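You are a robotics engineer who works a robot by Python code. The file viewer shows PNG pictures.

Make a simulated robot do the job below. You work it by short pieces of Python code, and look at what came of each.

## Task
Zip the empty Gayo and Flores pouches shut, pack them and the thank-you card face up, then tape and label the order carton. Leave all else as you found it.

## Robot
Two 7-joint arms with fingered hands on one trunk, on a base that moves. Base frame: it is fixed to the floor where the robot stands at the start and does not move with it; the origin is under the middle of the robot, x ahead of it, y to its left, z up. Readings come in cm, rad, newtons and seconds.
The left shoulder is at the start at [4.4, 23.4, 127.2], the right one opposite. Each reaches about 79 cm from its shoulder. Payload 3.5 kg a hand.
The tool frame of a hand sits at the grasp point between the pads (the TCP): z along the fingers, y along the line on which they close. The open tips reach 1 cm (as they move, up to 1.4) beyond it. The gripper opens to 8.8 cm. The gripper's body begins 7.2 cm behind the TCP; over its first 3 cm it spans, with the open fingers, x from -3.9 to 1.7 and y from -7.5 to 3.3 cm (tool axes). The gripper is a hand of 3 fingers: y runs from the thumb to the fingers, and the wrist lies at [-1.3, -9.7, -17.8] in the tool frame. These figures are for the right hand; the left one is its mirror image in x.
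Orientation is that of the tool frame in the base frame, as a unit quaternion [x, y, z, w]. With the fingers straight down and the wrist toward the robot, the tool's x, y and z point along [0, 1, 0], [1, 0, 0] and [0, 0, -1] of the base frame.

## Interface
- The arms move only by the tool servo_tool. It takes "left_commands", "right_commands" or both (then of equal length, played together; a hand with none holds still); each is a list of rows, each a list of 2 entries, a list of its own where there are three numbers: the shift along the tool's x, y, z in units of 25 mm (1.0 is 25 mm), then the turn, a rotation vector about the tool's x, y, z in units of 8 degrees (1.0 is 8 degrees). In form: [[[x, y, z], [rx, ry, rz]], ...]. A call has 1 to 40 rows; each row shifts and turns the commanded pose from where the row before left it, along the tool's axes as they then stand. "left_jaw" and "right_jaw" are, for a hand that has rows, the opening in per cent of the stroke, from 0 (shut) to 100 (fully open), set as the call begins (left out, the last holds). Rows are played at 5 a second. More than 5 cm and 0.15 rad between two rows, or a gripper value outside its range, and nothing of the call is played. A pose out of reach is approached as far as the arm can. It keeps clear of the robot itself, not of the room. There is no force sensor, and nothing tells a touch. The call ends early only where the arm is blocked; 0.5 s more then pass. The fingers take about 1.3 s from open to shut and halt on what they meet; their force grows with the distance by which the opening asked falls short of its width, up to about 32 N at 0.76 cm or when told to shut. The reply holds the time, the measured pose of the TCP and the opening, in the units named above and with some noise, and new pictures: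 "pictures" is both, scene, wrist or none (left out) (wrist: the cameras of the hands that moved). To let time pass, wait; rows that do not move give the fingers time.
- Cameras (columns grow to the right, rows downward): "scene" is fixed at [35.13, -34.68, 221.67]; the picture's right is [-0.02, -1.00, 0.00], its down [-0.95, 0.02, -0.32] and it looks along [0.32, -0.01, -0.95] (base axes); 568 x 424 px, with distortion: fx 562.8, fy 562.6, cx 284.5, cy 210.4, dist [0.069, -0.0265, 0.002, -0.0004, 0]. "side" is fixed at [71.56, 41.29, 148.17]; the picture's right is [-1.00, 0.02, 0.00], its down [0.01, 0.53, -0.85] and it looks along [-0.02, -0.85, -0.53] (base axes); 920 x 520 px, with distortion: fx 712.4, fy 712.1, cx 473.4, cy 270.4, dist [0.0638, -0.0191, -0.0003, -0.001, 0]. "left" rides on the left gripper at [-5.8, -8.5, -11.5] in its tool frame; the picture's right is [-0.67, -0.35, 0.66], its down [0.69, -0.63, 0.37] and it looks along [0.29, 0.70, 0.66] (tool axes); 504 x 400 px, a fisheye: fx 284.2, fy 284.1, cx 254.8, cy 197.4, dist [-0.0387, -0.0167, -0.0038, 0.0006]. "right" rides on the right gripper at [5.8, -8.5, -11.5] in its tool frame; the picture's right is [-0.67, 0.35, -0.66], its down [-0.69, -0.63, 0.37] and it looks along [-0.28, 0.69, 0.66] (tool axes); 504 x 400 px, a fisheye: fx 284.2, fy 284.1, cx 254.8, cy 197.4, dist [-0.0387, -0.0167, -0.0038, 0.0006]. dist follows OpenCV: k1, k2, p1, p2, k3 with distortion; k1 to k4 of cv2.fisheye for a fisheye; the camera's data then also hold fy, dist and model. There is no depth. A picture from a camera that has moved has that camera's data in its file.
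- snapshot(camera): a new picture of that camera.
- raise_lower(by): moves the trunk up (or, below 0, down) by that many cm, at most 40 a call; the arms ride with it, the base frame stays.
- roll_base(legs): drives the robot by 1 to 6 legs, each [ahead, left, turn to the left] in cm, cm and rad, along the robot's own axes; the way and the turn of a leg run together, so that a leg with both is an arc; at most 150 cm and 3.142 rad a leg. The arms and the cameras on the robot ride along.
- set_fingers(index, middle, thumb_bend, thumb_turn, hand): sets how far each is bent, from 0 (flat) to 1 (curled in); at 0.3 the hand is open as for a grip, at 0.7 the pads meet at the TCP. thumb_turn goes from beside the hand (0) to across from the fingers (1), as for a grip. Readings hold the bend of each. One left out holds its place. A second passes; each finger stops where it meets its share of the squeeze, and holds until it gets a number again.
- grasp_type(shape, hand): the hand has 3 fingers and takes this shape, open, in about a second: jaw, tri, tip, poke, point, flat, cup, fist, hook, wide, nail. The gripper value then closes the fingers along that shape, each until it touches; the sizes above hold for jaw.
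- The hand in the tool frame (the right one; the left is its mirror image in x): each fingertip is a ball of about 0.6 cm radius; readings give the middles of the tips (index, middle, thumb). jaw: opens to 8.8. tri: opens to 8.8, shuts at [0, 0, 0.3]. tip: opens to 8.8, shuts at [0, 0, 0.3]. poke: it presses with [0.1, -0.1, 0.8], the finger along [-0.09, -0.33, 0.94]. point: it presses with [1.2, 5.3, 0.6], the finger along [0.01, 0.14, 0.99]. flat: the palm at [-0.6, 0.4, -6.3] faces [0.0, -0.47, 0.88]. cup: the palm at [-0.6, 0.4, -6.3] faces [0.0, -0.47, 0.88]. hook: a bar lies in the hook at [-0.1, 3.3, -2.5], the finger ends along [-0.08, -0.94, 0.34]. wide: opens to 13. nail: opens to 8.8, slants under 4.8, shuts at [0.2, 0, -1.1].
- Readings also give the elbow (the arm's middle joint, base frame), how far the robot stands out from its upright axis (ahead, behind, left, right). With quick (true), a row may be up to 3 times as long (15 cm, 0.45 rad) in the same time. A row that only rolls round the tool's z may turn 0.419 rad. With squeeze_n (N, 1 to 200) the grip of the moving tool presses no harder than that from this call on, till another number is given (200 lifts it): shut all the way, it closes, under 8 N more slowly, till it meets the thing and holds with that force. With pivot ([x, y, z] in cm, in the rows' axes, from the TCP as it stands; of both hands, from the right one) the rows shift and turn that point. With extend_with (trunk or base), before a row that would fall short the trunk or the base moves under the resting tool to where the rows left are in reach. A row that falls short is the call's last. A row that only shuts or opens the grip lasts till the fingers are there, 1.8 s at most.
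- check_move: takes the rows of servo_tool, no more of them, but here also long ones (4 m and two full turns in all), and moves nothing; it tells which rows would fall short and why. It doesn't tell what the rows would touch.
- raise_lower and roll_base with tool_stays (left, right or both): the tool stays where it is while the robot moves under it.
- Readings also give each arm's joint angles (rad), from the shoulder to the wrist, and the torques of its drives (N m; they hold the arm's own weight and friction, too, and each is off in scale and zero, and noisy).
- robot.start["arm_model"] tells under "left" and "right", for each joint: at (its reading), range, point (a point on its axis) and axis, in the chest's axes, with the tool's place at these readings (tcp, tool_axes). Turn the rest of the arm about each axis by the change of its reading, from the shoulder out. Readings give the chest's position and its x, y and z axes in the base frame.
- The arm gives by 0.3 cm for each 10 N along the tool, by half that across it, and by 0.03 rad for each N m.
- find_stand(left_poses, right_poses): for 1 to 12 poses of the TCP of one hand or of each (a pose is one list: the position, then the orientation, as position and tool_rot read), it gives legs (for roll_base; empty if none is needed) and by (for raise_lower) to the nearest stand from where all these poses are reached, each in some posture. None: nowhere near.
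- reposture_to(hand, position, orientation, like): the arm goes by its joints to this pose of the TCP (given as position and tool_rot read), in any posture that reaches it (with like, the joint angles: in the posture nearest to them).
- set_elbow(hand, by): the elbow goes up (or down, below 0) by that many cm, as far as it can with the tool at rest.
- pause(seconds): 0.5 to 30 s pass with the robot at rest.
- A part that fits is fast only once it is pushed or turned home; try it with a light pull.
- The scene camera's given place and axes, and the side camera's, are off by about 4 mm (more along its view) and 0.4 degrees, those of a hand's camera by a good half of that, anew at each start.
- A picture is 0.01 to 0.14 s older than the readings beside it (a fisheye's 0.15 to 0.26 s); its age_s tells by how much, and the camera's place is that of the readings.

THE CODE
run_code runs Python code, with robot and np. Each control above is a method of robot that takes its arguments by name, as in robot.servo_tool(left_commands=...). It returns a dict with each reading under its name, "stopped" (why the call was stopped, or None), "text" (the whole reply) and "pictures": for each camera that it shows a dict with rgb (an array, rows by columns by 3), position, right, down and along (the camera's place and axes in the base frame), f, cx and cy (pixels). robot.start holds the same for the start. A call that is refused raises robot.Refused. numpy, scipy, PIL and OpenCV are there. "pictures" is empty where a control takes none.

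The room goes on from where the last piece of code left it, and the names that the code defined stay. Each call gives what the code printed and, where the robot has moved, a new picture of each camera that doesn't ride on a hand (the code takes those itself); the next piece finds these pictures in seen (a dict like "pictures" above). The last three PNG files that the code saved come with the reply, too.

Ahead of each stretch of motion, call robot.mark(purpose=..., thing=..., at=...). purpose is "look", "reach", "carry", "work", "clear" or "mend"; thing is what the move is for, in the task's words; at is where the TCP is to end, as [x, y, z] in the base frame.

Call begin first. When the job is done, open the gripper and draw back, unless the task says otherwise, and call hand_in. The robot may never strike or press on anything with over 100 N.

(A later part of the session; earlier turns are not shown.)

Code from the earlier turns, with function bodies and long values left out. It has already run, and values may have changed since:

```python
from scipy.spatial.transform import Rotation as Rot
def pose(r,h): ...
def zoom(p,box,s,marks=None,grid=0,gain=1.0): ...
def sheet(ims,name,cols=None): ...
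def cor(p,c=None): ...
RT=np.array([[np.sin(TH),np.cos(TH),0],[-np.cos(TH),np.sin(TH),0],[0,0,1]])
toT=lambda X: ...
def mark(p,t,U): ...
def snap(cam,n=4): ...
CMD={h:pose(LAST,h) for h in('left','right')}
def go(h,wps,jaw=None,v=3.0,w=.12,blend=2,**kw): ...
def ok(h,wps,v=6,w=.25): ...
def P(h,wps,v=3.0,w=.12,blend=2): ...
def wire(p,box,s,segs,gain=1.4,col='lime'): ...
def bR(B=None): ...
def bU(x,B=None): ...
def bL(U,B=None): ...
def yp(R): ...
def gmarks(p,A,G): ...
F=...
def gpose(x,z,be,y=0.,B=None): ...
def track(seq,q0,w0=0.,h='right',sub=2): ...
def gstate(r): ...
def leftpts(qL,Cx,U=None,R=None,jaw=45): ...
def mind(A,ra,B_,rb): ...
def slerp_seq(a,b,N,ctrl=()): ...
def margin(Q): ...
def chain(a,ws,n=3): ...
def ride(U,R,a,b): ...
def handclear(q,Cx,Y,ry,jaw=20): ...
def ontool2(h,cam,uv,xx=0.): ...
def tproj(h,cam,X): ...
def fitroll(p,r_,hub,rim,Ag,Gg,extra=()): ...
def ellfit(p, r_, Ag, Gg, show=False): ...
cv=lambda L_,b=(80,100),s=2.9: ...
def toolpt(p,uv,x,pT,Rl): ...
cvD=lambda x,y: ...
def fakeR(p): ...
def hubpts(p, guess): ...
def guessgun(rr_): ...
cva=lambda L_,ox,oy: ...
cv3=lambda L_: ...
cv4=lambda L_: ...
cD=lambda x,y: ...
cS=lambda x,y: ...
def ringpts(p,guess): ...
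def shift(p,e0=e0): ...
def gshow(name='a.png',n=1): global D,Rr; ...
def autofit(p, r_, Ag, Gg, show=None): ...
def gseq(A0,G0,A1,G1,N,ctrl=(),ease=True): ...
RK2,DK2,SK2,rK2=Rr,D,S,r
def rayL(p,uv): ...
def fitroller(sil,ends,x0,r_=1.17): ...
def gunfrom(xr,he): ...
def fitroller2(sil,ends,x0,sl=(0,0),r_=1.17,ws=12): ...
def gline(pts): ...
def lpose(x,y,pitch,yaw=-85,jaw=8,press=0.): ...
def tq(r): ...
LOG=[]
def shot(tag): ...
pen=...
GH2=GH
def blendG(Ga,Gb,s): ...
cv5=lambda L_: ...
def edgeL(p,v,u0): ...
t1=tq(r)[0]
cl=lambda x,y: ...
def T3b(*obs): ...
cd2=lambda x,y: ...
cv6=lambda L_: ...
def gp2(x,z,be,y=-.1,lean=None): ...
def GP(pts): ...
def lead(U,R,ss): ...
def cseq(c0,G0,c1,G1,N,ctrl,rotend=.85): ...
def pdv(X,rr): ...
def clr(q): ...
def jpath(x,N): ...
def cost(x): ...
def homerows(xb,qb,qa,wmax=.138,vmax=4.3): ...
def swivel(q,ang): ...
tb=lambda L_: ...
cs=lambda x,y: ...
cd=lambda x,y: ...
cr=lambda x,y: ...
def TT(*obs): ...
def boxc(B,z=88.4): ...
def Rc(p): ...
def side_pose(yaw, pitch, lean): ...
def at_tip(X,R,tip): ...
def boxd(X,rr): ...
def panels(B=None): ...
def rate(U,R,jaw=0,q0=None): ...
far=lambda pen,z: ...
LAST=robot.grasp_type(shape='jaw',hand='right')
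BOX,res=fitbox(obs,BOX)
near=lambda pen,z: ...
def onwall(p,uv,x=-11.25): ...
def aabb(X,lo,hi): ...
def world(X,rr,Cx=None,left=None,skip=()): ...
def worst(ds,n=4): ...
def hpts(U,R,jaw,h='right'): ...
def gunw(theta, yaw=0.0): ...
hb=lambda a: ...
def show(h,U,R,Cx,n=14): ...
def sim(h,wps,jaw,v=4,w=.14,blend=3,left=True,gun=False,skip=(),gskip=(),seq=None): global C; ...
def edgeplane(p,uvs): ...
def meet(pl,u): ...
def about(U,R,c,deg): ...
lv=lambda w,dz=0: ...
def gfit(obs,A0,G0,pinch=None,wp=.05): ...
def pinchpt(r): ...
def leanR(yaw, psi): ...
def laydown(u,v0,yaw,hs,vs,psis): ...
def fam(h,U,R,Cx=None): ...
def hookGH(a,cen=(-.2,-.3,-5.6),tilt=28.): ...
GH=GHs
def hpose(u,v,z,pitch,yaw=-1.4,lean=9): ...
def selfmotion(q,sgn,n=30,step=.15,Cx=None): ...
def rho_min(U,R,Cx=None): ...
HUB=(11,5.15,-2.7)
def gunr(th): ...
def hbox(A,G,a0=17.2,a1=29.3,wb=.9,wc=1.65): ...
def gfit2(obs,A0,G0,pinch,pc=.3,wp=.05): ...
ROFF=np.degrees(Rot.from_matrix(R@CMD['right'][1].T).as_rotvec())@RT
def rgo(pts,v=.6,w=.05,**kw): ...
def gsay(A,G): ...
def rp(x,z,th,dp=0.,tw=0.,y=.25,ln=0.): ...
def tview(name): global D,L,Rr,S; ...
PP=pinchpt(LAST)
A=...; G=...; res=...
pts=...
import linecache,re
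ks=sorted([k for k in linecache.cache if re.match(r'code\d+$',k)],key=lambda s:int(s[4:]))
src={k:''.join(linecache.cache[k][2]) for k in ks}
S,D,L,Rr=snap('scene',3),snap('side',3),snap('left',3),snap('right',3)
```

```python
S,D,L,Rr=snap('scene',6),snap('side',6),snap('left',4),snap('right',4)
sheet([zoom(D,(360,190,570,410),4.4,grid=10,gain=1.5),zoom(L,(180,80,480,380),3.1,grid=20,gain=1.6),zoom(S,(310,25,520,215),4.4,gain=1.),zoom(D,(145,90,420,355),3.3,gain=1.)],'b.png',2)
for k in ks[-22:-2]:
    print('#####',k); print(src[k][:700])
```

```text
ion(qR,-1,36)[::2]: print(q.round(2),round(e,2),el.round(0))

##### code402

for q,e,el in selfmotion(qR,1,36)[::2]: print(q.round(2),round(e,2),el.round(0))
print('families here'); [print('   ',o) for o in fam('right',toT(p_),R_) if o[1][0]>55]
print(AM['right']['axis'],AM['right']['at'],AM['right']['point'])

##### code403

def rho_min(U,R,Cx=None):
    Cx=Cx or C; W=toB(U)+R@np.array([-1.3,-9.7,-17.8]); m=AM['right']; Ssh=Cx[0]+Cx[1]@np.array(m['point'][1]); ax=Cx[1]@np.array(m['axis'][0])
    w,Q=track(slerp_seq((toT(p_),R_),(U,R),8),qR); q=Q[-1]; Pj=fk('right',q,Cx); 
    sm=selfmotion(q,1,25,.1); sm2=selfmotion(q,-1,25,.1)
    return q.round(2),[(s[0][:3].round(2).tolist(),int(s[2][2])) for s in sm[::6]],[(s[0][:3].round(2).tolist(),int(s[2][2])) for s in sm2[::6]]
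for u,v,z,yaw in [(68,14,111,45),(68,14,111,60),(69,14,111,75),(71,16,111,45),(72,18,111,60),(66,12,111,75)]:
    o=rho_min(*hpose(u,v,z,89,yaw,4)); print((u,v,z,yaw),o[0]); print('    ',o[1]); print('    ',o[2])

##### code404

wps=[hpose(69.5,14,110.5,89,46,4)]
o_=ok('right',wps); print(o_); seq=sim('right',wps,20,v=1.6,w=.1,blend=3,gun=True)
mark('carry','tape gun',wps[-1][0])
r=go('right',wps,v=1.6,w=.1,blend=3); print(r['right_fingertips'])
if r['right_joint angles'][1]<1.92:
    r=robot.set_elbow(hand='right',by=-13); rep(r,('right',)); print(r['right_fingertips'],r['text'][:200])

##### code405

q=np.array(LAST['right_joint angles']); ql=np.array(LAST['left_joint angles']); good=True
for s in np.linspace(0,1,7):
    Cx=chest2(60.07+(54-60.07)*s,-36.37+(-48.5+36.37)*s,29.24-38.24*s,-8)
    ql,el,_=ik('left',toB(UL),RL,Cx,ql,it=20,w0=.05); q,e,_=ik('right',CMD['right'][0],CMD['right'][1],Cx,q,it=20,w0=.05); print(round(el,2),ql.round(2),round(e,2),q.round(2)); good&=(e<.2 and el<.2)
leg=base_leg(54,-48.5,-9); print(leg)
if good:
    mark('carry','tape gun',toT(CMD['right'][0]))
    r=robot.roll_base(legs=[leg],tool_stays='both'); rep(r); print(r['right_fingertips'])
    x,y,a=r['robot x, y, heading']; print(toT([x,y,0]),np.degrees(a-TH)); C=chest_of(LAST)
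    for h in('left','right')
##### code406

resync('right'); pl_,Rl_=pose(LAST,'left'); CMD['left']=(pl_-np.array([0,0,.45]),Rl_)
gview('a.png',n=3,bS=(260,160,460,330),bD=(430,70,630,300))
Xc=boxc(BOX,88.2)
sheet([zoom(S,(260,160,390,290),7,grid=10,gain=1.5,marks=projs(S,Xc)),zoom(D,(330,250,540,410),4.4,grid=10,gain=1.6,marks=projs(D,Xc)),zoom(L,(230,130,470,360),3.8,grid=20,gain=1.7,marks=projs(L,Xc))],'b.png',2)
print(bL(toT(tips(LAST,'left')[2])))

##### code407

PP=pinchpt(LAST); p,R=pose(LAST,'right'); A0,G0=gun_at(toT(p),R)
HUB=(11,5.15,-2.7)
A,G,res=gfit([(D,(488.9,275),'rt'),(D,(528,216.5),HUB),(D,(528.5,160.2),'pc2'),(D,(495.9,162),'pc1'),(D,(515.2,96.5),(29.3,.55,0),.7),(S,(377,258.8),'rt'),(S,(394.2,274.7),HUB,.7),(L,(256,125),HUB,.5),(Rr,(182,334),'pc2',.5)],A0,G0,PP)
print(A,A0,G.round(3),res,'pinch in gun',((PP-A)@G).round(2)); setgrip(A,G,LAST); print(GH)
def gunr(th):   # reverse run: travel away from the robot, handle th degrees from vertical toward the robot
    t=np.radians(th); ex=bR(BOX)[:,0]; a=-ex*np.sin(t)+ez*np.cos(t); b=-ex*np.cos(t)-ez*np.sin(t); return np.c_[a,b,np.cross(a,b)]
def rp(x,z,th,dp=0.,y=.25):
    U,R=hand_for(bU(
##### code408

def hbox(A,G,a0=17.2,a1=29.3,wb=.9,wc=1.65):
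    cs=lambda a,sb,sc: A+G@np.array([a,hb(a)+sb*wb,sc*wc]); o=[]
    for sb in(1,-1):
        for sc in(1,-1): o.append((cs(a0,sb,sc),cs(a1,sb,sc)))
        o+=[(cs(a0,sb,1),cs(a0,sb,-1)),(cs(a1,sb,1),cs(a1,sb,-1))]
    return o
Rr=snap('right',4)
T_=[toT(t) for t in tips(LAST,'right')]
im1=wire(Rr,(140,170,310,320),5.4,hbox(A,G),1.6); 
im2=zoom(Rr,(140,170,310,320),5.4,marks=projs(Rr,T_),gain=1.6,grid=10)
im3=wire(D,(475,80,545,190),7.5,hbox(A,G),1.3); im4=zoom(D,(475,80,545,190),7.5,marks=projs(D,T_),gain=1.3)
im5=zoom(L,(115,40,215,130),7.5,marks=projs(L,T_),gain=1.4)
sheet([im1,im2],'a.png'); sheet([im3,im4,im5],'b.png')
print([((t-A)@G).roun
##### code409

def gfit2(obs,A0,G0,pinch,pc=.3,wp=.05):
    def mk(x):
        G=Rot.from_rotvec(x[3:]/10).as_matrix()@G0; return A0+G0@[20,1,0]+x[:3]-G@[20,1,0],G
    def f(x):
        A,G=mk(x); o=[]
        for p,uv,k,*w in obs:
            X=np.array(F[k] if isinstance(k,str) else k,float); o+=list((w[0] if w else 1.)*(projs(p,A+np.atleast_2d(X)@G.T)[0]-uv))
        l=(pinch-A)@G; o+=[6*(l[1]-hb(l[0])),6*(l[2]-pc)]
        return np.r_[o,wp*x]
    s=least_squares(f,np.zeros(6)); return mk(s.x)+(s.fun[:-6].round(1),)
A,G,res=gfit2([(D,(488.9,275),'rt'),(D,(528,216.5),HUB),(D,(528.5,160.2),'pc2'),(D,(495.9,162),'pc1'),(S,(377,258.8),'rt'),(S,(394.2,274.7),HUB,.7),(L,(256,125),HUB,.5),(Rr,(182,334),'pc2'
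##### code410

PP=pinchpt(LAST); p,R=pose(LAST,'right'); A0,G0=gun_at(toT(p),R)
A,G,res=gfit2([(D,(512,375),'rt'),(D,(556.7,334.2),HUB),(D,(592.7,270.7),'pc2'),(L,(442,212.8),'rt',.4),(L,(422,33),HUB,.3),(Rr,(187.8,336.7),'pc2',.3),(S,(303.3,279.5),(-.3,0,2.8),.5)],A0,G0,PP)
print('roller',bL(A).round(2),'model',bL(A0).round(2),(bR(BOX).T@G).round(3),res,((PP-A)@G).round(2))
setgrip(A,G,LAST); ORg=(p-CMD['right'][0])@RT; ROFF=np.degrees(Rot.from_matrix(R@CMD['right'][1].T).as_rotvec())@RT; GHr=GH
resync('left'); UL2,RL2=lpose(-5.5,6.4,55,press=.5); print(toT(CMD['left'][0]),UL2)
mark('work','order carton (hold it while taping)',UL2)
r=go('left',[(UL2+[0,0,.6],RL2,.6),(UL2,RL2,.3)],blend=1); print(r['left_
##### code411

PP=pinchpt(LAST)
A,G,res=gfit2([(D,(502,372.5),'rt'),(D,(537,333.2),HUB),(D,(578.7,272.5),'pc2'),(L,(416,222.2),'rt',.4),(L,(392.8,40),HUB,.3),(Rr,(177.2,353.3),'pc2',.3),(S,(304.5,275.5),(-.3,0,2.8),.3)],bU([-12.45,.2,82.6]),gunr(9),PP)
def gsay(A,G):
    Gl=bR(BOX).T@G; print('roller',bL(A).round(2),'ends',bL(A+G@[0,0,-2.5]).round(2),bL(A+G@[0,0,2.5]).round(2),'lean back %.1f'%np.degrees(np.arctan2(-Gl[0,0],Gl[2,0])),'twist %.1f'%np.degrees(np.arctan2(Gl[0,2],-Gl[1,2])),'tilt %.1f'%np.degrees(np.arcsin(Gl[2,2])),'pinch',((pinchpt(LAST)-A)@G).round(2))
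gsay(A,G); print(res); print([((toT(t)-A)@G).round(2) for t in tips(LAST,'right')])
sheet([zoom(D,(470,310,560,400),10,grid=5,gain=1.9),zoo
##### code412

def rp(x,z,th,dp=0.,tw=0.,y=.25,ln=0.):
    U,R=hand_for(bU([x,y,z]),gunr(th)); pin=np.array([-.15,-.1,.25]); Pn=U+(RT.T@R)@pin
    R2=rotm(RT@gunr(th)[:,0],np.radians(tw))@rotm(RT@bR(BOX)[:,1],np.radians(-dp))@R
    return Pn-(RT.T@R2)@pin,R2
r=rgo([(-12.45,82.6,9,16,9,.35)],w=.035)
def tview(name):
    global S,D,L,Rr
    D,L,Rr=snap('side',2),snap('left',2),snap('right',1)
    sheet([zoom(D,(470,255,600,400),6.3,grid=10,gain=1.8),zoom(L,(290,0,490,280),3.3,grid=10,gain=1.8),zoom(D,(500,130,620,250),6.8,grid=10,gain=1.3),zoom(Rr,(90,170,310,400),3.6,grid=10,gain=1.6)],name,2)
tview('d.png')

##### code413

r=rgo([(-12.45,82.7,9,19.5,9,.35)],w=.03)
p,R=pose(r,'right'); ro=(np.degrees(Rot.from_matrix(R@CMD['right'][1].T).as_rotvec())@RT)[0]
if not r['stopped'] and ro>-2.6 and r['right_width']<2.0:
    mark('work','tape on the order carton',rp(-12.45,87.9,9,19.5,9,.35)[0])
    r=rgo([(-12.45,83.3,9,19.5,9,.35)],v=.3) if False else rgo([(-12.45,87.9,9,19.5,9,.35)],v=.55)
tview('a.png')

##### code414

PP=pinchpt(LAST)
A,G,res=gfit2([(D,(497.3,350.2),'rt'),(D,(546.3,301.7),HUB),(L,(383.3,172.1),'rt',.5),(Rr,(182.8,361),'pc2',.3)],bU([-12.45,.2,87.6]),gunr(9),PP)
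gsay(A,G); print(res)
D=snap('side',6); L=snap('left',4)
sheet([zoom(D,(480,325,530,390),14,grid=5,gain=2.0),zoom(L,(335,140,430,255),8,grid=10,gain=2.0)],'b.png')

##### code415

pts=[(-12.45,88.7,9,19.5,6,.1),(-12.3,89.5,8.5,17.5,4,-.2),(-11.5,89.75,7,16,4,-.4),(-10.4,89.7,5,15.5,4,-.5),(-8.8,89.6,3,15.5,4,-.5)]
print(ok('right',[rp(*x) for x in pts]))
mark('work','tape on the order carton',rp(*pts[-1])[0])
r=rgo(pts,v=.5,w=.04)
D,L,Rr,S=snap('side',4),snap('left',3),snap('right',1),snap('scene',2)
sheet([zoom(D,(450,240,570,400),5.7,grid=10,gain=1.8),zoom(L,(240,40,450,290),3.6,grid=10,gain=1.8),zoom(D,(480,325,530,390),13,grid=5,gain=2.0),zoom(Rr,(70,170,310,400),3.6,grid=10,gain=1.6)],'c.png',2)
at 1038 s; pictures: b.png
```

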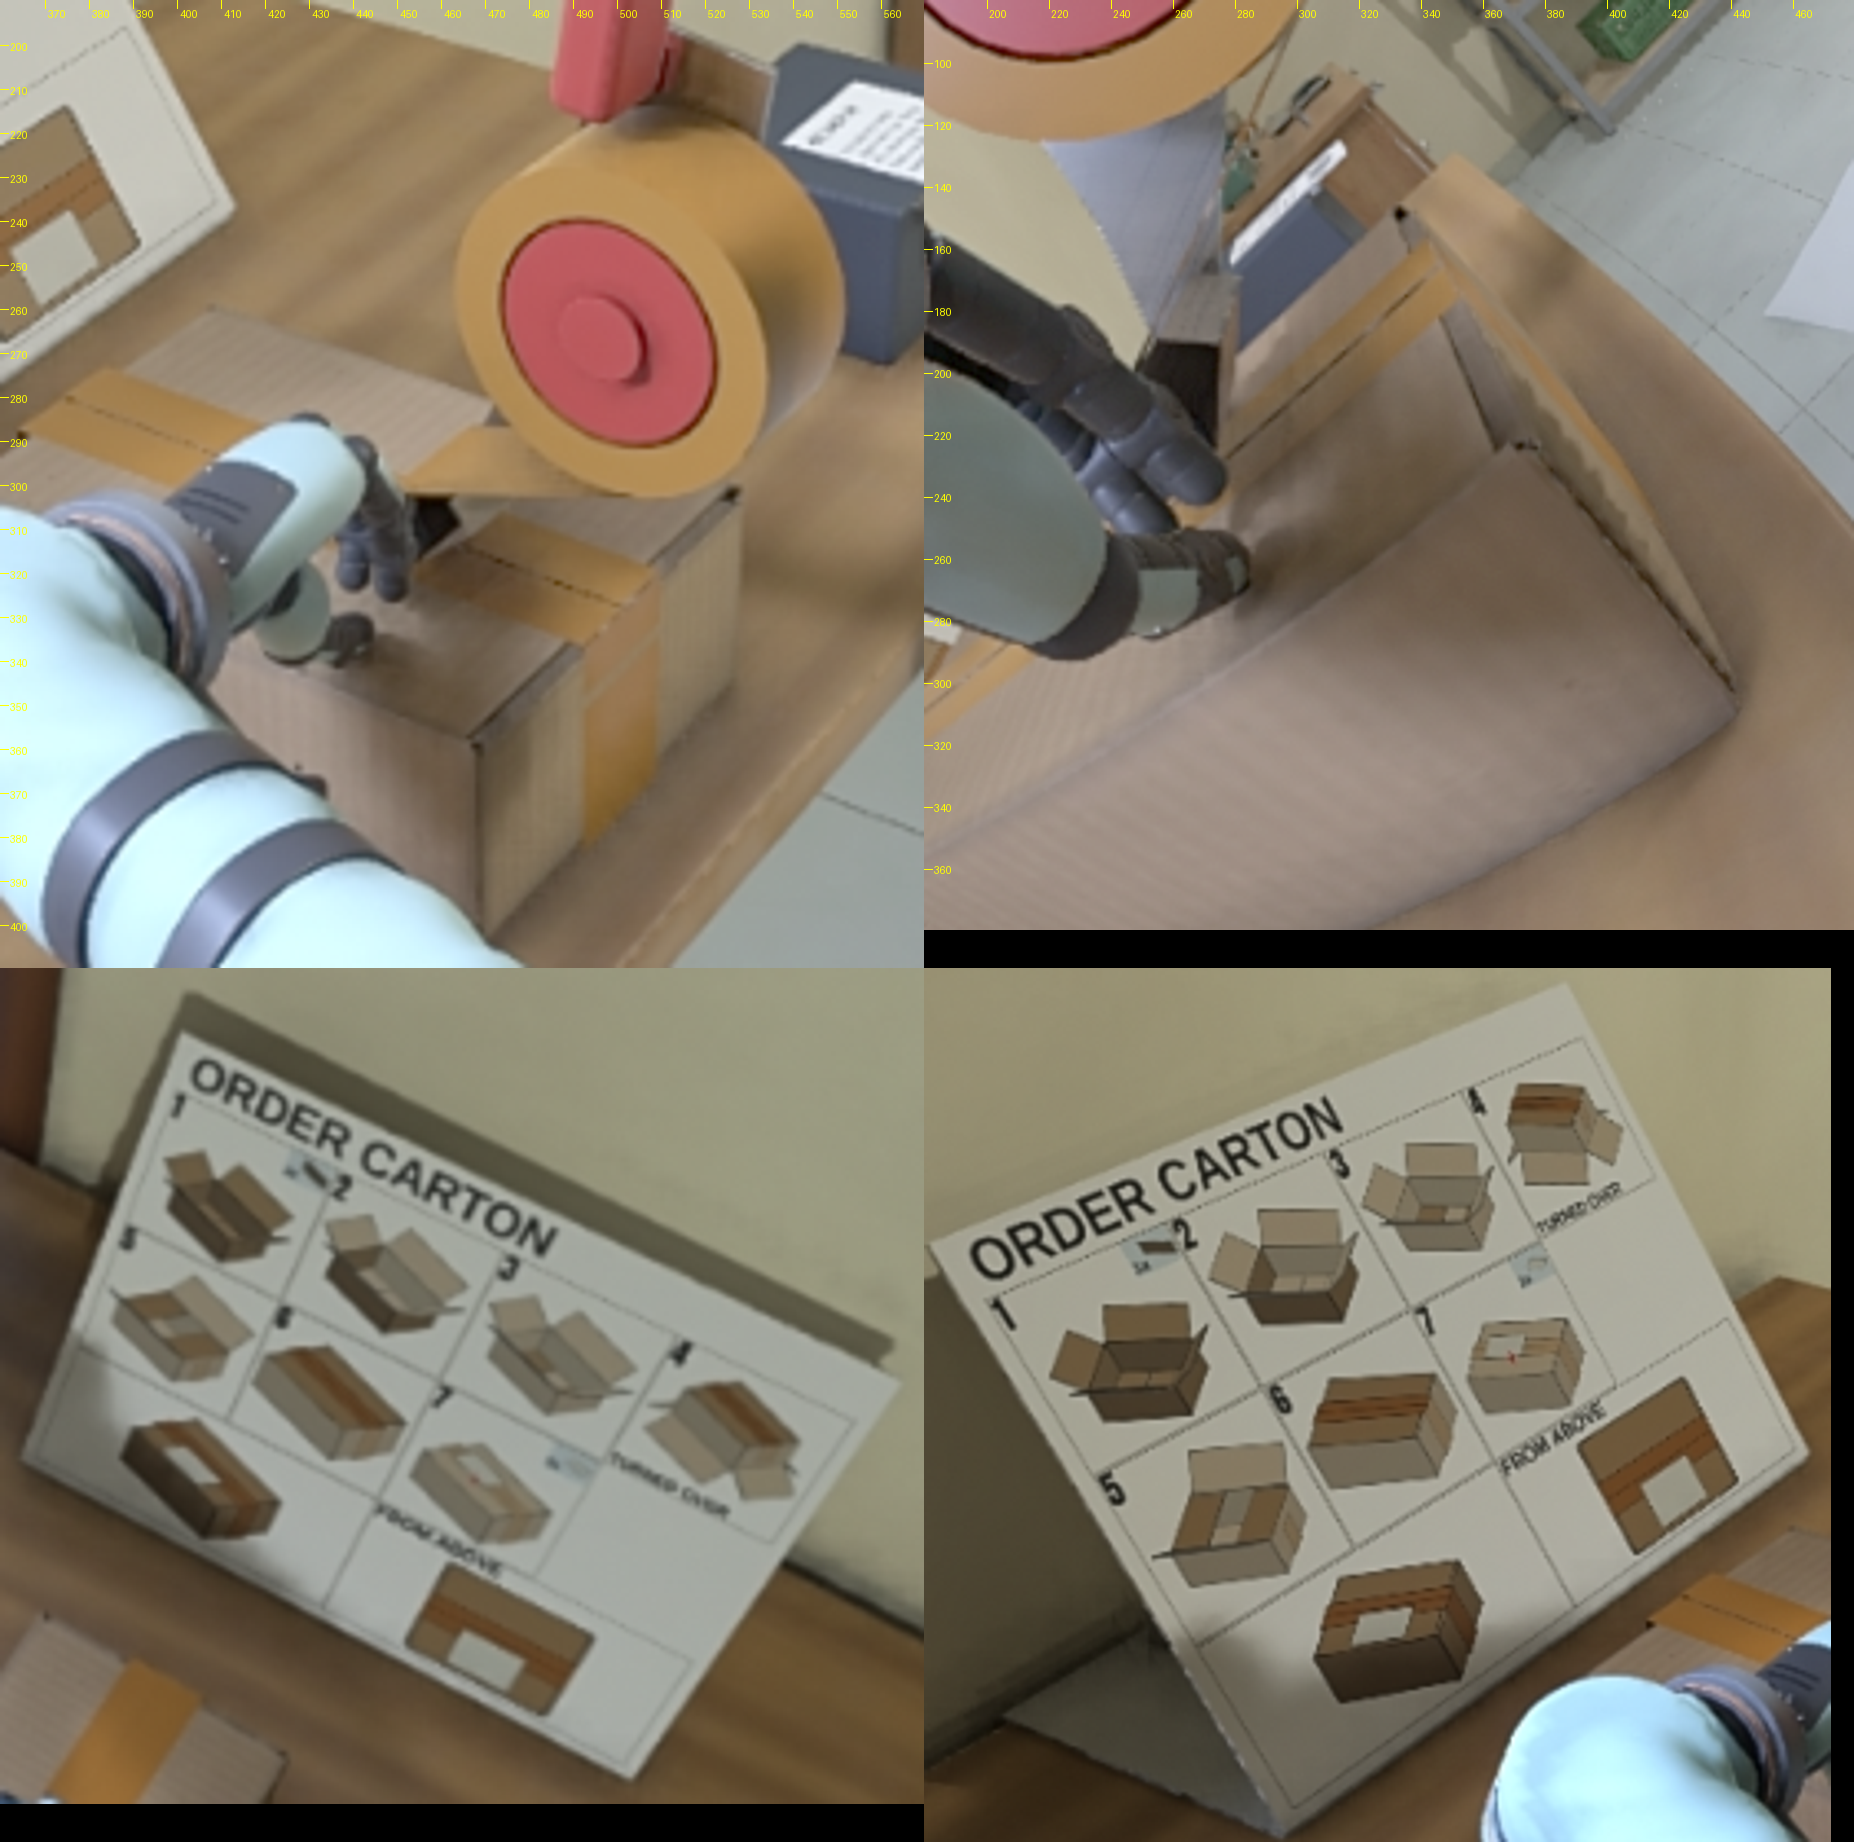

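```python
GHsave=GH
r_=LOG[0][1]; p,R=pose(r_,'right'); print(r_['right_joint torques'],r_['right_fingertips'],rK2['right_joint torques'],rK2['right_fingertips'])
GH=GH2
for gam in (88.6,90,92):
    B=dict(BOX); B['gam']=gam
    U,Rc_=gpose(11.5,88.7,92,0,B); print(gam,(np.degrees(Rot.from_matrix(R@Rc_.T).as_rotvec())@RT).round(2),(toT(p)-U).round(2))
p2,R2=pose(rK2,'right'); U,Rc_=gpose(13.5,90.6,93,0,B); print('before',(np.degrees(Rot.from_matrix(R2@Rc_.T).as_rotvec())@RT).round(2),(toT(p2)-U).round(2))
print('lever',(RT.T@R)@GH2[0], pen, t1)
GH=GHsave
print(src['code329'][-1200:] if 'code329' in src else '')
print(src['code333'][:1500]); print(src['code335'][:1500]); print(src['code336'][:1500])
```

```text
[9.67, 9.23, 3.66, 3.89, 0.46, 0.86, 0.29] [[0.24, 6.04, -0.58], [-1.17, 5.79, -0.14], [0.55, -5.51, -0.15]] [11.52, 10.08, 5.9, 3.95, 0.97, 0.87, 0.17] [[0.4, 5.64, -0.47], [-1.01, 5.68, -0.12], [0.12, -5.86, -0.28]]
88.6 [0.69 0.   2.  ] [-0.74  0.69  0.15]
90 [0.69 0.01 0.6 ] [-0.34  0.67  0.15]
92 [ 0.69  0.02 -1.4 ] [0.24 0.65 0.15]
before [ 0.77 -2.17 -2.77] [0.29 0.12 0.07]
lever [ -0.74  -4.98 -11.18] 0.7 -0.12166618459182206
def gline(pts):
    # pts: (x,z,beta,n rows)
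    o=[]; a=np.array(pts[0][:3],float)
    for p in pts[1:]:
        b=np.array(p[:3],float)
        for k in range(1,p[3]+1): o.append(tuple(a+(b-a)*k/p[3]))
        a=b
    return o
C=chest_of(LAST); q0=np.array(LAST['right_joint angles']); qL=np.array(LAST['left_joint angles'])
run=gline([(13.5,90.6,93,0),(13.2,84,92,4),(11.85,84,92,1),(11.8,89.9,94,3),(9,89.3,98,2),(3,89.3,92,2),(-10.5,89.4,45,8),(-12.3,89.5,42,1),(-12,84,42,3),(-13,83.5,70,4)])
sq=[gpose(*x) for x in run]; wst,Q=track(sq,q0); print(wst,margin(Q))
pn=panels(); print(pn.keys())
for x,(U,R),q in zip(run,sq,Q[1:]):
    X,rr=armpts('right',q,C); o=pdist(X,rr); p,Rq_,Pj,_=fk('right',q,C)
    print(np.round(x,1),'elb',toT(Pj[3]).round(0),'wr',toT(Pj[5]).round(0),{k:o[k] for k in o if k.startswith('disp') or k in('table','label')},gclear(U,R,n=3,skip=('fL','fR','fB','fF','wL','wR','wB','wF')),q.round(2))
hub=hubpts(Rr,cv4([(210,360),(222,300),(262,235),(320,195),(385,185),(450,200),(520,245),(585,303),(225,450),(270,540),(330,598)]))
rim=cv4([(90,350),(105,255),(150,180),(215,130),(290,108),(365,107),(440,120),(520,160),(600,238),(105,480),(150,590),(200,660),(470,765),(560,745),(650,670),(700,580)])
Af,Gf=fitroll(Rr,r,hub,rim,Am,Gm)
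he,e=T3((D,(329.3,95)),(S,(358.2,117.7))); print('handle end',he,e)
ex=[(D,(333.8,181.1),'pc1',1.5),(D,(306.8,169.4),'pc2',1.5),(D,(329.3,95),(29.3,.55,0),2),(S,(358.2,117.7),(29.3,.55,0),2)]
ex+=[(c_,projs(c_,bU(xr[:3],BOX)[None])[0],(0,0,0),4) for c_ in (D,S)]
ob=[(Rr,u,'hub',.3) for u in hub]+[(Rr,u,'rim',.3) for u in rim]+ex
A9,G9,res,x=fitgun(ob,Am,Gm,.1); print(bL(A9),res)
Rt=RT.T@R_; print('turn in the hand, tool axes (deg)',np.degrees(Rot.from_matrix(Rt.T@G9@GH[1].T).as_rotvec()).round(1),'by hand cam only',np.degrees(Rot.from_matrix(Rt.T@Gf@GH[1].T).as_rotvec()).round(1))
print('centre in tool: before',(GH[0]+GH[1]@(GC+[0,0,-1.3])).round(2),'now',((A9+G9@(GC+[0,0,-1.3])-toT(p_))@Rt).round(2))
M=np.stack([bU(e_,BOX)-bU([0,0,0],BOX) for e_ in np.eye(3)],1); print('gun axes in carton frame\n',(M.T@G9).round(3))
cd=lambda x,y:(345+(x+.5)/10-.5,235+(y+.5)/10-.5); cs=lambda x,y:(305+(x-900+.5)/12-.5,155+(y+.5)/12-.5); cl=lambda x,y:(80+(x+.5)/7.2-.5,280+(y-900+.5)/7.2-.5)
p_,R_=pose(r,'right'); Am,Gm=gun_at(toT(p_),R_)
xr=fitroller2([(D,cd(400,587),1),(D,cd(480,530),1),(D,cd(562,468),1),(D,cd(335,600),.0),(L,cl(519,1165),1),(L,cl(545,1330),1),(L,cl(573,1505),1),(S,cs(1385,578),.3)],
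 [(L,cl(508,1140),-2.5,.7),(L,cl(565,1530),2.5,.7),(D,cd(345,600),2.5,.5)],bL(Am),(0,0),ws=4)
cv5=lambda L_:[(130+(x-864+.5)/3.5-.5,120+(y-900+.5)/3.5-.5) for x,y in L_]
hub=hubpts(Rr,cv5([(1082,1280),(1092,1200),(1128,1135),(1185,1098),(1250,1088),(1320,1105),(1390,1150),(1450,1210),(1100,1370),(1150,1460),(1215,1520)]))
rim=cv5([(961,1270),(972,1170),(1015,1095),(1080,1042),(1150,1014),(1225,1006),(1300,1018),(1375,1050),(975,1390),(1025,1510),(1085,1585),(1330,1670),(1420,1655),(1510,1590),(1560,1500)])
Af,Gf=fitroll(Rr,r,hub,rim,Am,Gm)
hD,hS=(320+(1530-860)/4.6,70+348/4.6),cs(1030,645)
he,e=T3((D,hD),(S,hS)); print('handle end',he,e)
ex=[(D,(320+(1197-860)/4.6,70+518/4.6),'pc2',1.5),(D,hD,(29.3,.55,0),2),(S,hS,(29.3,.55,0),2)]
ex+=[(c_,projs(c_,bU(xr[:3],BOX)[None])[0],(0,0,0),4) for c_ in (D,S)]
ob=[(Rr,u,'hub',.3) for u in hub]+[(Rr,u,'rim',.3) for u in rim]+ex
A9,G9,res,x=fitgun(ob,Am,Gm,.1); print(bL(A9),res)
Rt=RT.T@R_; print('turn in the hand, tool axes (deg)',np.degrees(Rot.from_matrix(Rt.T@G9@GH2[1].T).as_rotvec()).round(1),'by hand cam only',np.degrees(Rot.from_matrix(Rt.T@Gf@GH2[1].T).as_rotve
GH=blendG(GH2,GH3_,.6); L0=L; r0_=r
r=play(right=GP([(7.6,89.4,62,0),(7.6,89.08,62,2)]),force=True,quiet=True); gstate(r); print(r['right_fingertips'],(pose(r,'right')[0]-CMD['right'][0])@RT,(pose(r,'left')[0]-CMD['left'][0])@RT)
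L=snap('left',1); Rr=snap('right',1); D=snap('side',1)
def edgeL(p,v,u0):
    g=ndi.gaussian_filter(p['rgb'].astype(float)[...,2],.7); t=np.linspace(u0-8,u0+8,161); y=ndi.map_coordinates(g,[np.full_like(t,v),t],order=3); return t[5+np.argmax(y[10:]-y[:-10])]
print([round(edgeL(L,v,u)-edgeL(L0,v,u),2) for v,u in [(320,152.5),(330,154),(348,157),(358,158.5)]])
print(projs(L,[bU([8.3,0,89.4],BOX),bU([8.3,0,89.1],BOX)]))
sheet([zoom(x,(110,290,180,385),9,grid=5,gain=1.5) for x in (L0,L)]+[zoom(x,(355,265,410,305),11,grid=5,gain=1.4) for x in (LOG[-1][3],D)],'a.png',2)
at 1038 s; pictures: none, as the robot has not moved
```

```python
print({k:np.array(v).round(2).tolist() for k,v in F.items() if np.array(v).size<=3},HUB)
print('left cam',bL(toT(cor(L)['position'])).round(1),'side cam',bL(toT(cor(D)['position'])).round(1),'right cam',bL(toT(cor(Rr)['position'])).round(1))
PP=pinchpt(LAST); print('pinch',bL(PP).round(2)); p,R=pose(LAST,'right'); print(yp(R),GH)
A,G,res=gfit2([(D,(496.2,266.7),HUB),(D,(535.5,208.3),'pc2'),(D,(511.5,196.5),'pc1',.5),(L,(224.3,40),HUB,.4),(Rr,(186.8,343),'pc2',.4)],bU([-4,0,89.7]),gunr(15),PP)
gsay(A,G); print(res)
sheet([zoom(D,(420,100,570,340),4,marks=gmarks(D,A,G),grid=10,gain=1.4),zoom(L,(120,0,340,260),3.4,marks=gmarks(L,A,G),grid=20,gain=1.5),zoom(Rr,(60,170,330,400),3,marks=gmarks(Rr,A,G),grid=20,gain=1.4),wire(Rr,(140,170,310,320),4.6,hbox(A,G),1.6)],'a.png',2)
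```

```text
{'pc1': [18.1, 0.38, 2.6], 'pc2': [18.5, 5.86, 2.6], 'h1': [16.85, 2.7, -1.6], 'h2': [16.58, 1.06, 2.55], 'h3': [29.36, 0.13, 1.5], 'rt': [0.0, 0.0, -2.5], 'rb': [0.0, 0.0, 2.5], 'hend': [28.7, 0.55, -1.7]} (11, 5.15, -2.7)
left cam [-13.   19.3  94.4] side cam [-53.1  70.2 148.4] right cam [-22.3   3.9 125.3]
pinch [-11.51  -0.96 115.14]
(np.float64(0.4), np.float64(77.0)) (array([-1.86,  3.47, 25.7 ]), array([[ 0.08, -0.06, -1.  ],
       [-0.1 , -1.  ,  0.06],
       [-0.99,  0.1 , -0.09]]))
roller [-4.42 -0.24 90.27] ends [-4.38  2.26 90.33] [-4.47 -2.74 90.2 ] lean back 13.5 twist -1.0 tilt -1.5 pinch [25.84  1.06  0.2 ]
[ 0.8  0.3  1.4 -0.2 -4.9 -2.5 -0.7  1.  -2.7  2.4  0.8 -0.6]
at 1038 s; pictures: a.png
```

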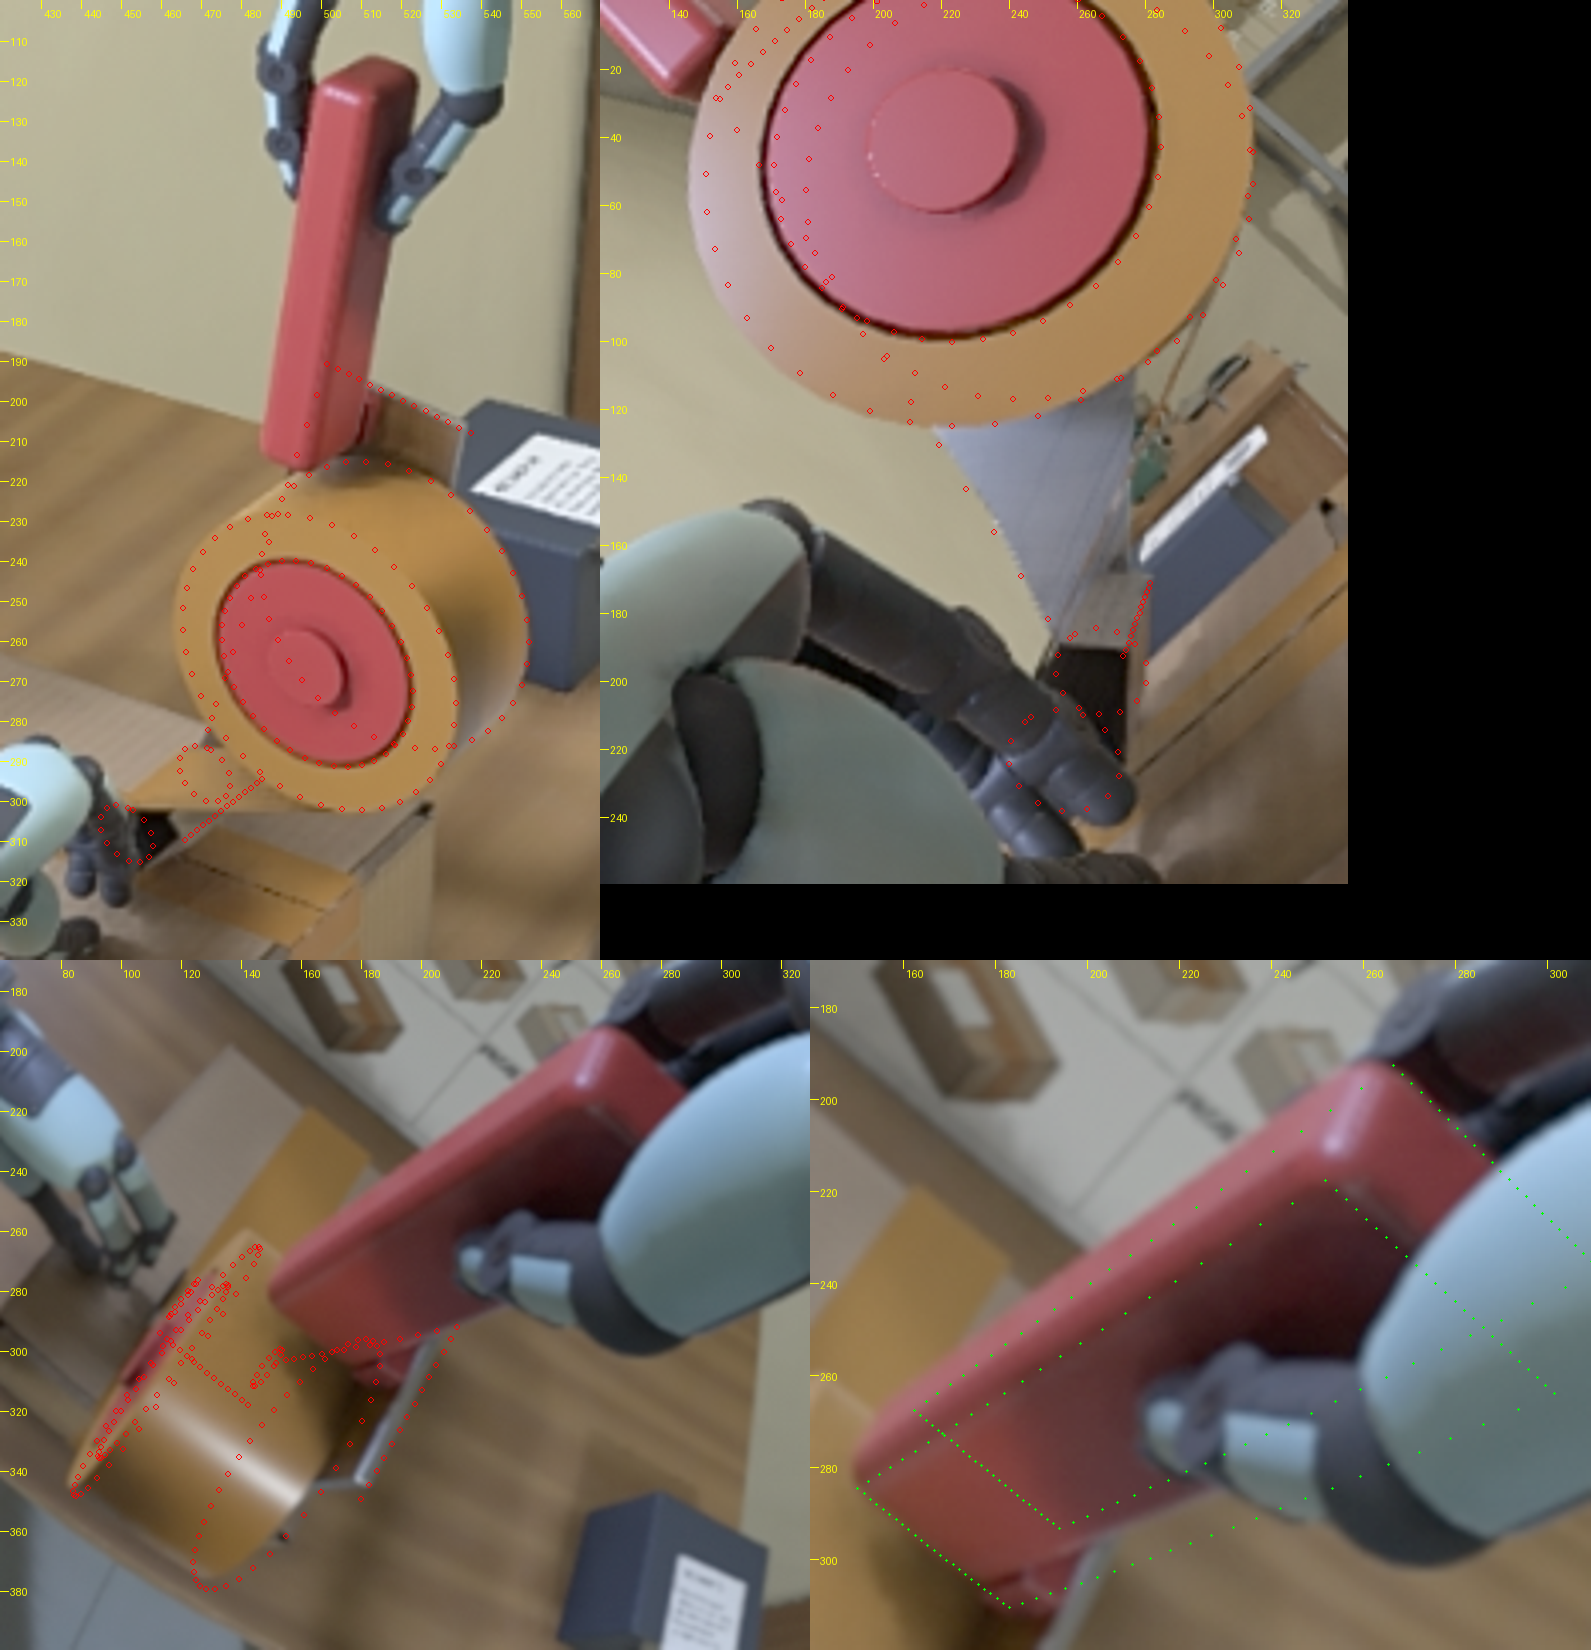

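```python
A_h=bL(A); Uc,Rc0=toT(CMD['right'][0]),CMD['right'][1]
hang=lambda x,y,z:(Uc+bR(BOX)@(np.array([x,y,z])-A_h),Rc0)
wps=[hang(-12.4,.4,90.6)+(1.4,),hang(-13.4,.5,88.8)+(1.2,),hang(-13.2,.55,83.6)+(1.0,),hang(-12.3,.55,82.7)+(.5,),rp(-12.45,82.5,7,17,3,.55)+(.6,),rp(-12.45,82.5,3,24.5,3,.55)+(.5,)]
for w_ in wps: print(bL(w_[0]).round(2),np.round(yp(w_[1]),1))
o_=ok('right',wps); print(o_)
seq=[(toT(p),R) for p,R in P('right',wps,v=1.2,w=.04,blend=2)]
w,Q=track(seq,np.array(LAST['right_joint angles'])); print(len(seq),w,margin(Q),Q[:,1].max().round(2),Q[-1].round(2))
```

```text
[-19.09  -0.   115.86] [ 0.5 77.2]
[-20.09   0.1  114.06] [ 0.5 77.2]
[-19.89   0.15 108.86] [ 0.5 77.2]
[-18.99   0.15 107.96] [ 0.5 77.2]
[-16.57   0.41 108.21] [ 0.  71.7]
[-14.81   0.4  108.43] [ 0.4 68.1]
(True, [2, 3, 4, 5, 6, 7], 'every row is in reach')
25 1.1563686604686071e-05 [1.18 0.69 1.44 0.61 1.2  0.59 0.56] 0.33 [ 1.61  0.29 -1.13  1.82  1.2  -2.09  2.29]
at 1040 s; pictures: scene, side
```

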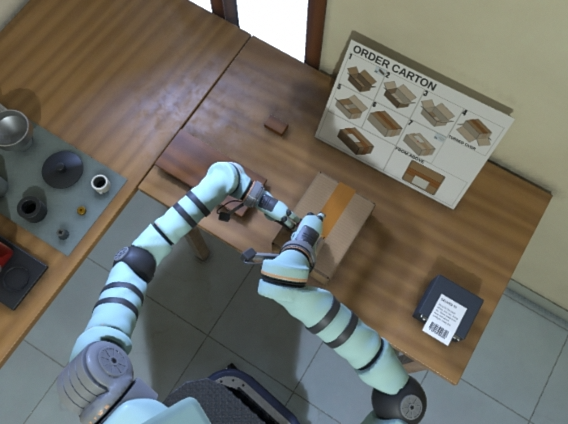

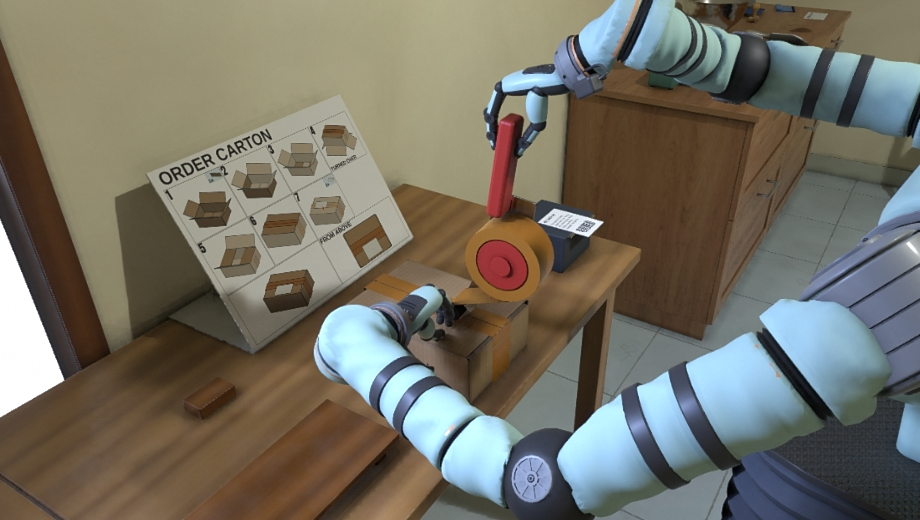

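```python
mark('work','tape on the order carton (near tail)',wps[-1][0])
r=go('right',wps,v=1.2,w=.04,blend=2,force=True,quiet=True); p,R=pose(r,'right')
print('t',r['time_s'],r['stopped'],'off',((p-CMD['right'][0])@RT).round(2),'rot',(np.degrees(Rot.from_matrix(R@CMD['right'][1].T).as_rotvec())@RT).round(2),'ROFF',ROFF.round(2),'tips',r['right_fingertips'],'tq',r['right_joint torques'],'Loff',((pose(r,'left')[0]-CMD['left'][0])@RT).round(2))
def wview(name,n=3):
    global S,D,L,Rr
    S,D,L,Rr=snap('scene',1),snap('side',n),snap('left',n),snap('right',1)
    sheet([zoom(D,(470,240,590,400),5.6,grid=10,gain=1.8),zoom(L,(300,0,490,280),3.2,grid=10,gain=1.8),zoom(D,(490,130,590,250),5.6,grid=10,gain=1.3),zoom(Rr,(90,170,320,400),3.7,grid=10,gain=1.6),zoom(L,(370,160,460,270),7.7,grid=10,gain=2.1)],name,3)
wview('b.png')
```

```text
t 1045.8 None off [ 0.06 -0.18 -0.05] rot [-1.02 -0.13 -0.21] ROFF [-0.11 -0.08 -0.21] tips [[0.53, 0.88, 0.16], [-0.83, 1.47, 0.48], [-1.08, -1.46, 0.0]] tq [14.23, 5.27, 7.26, -0.21, -1.99, -1.13, 0.05] Loff [-0.07 -0.06  0.64]
at 1047 s; pictures: scene, side, b.png
```

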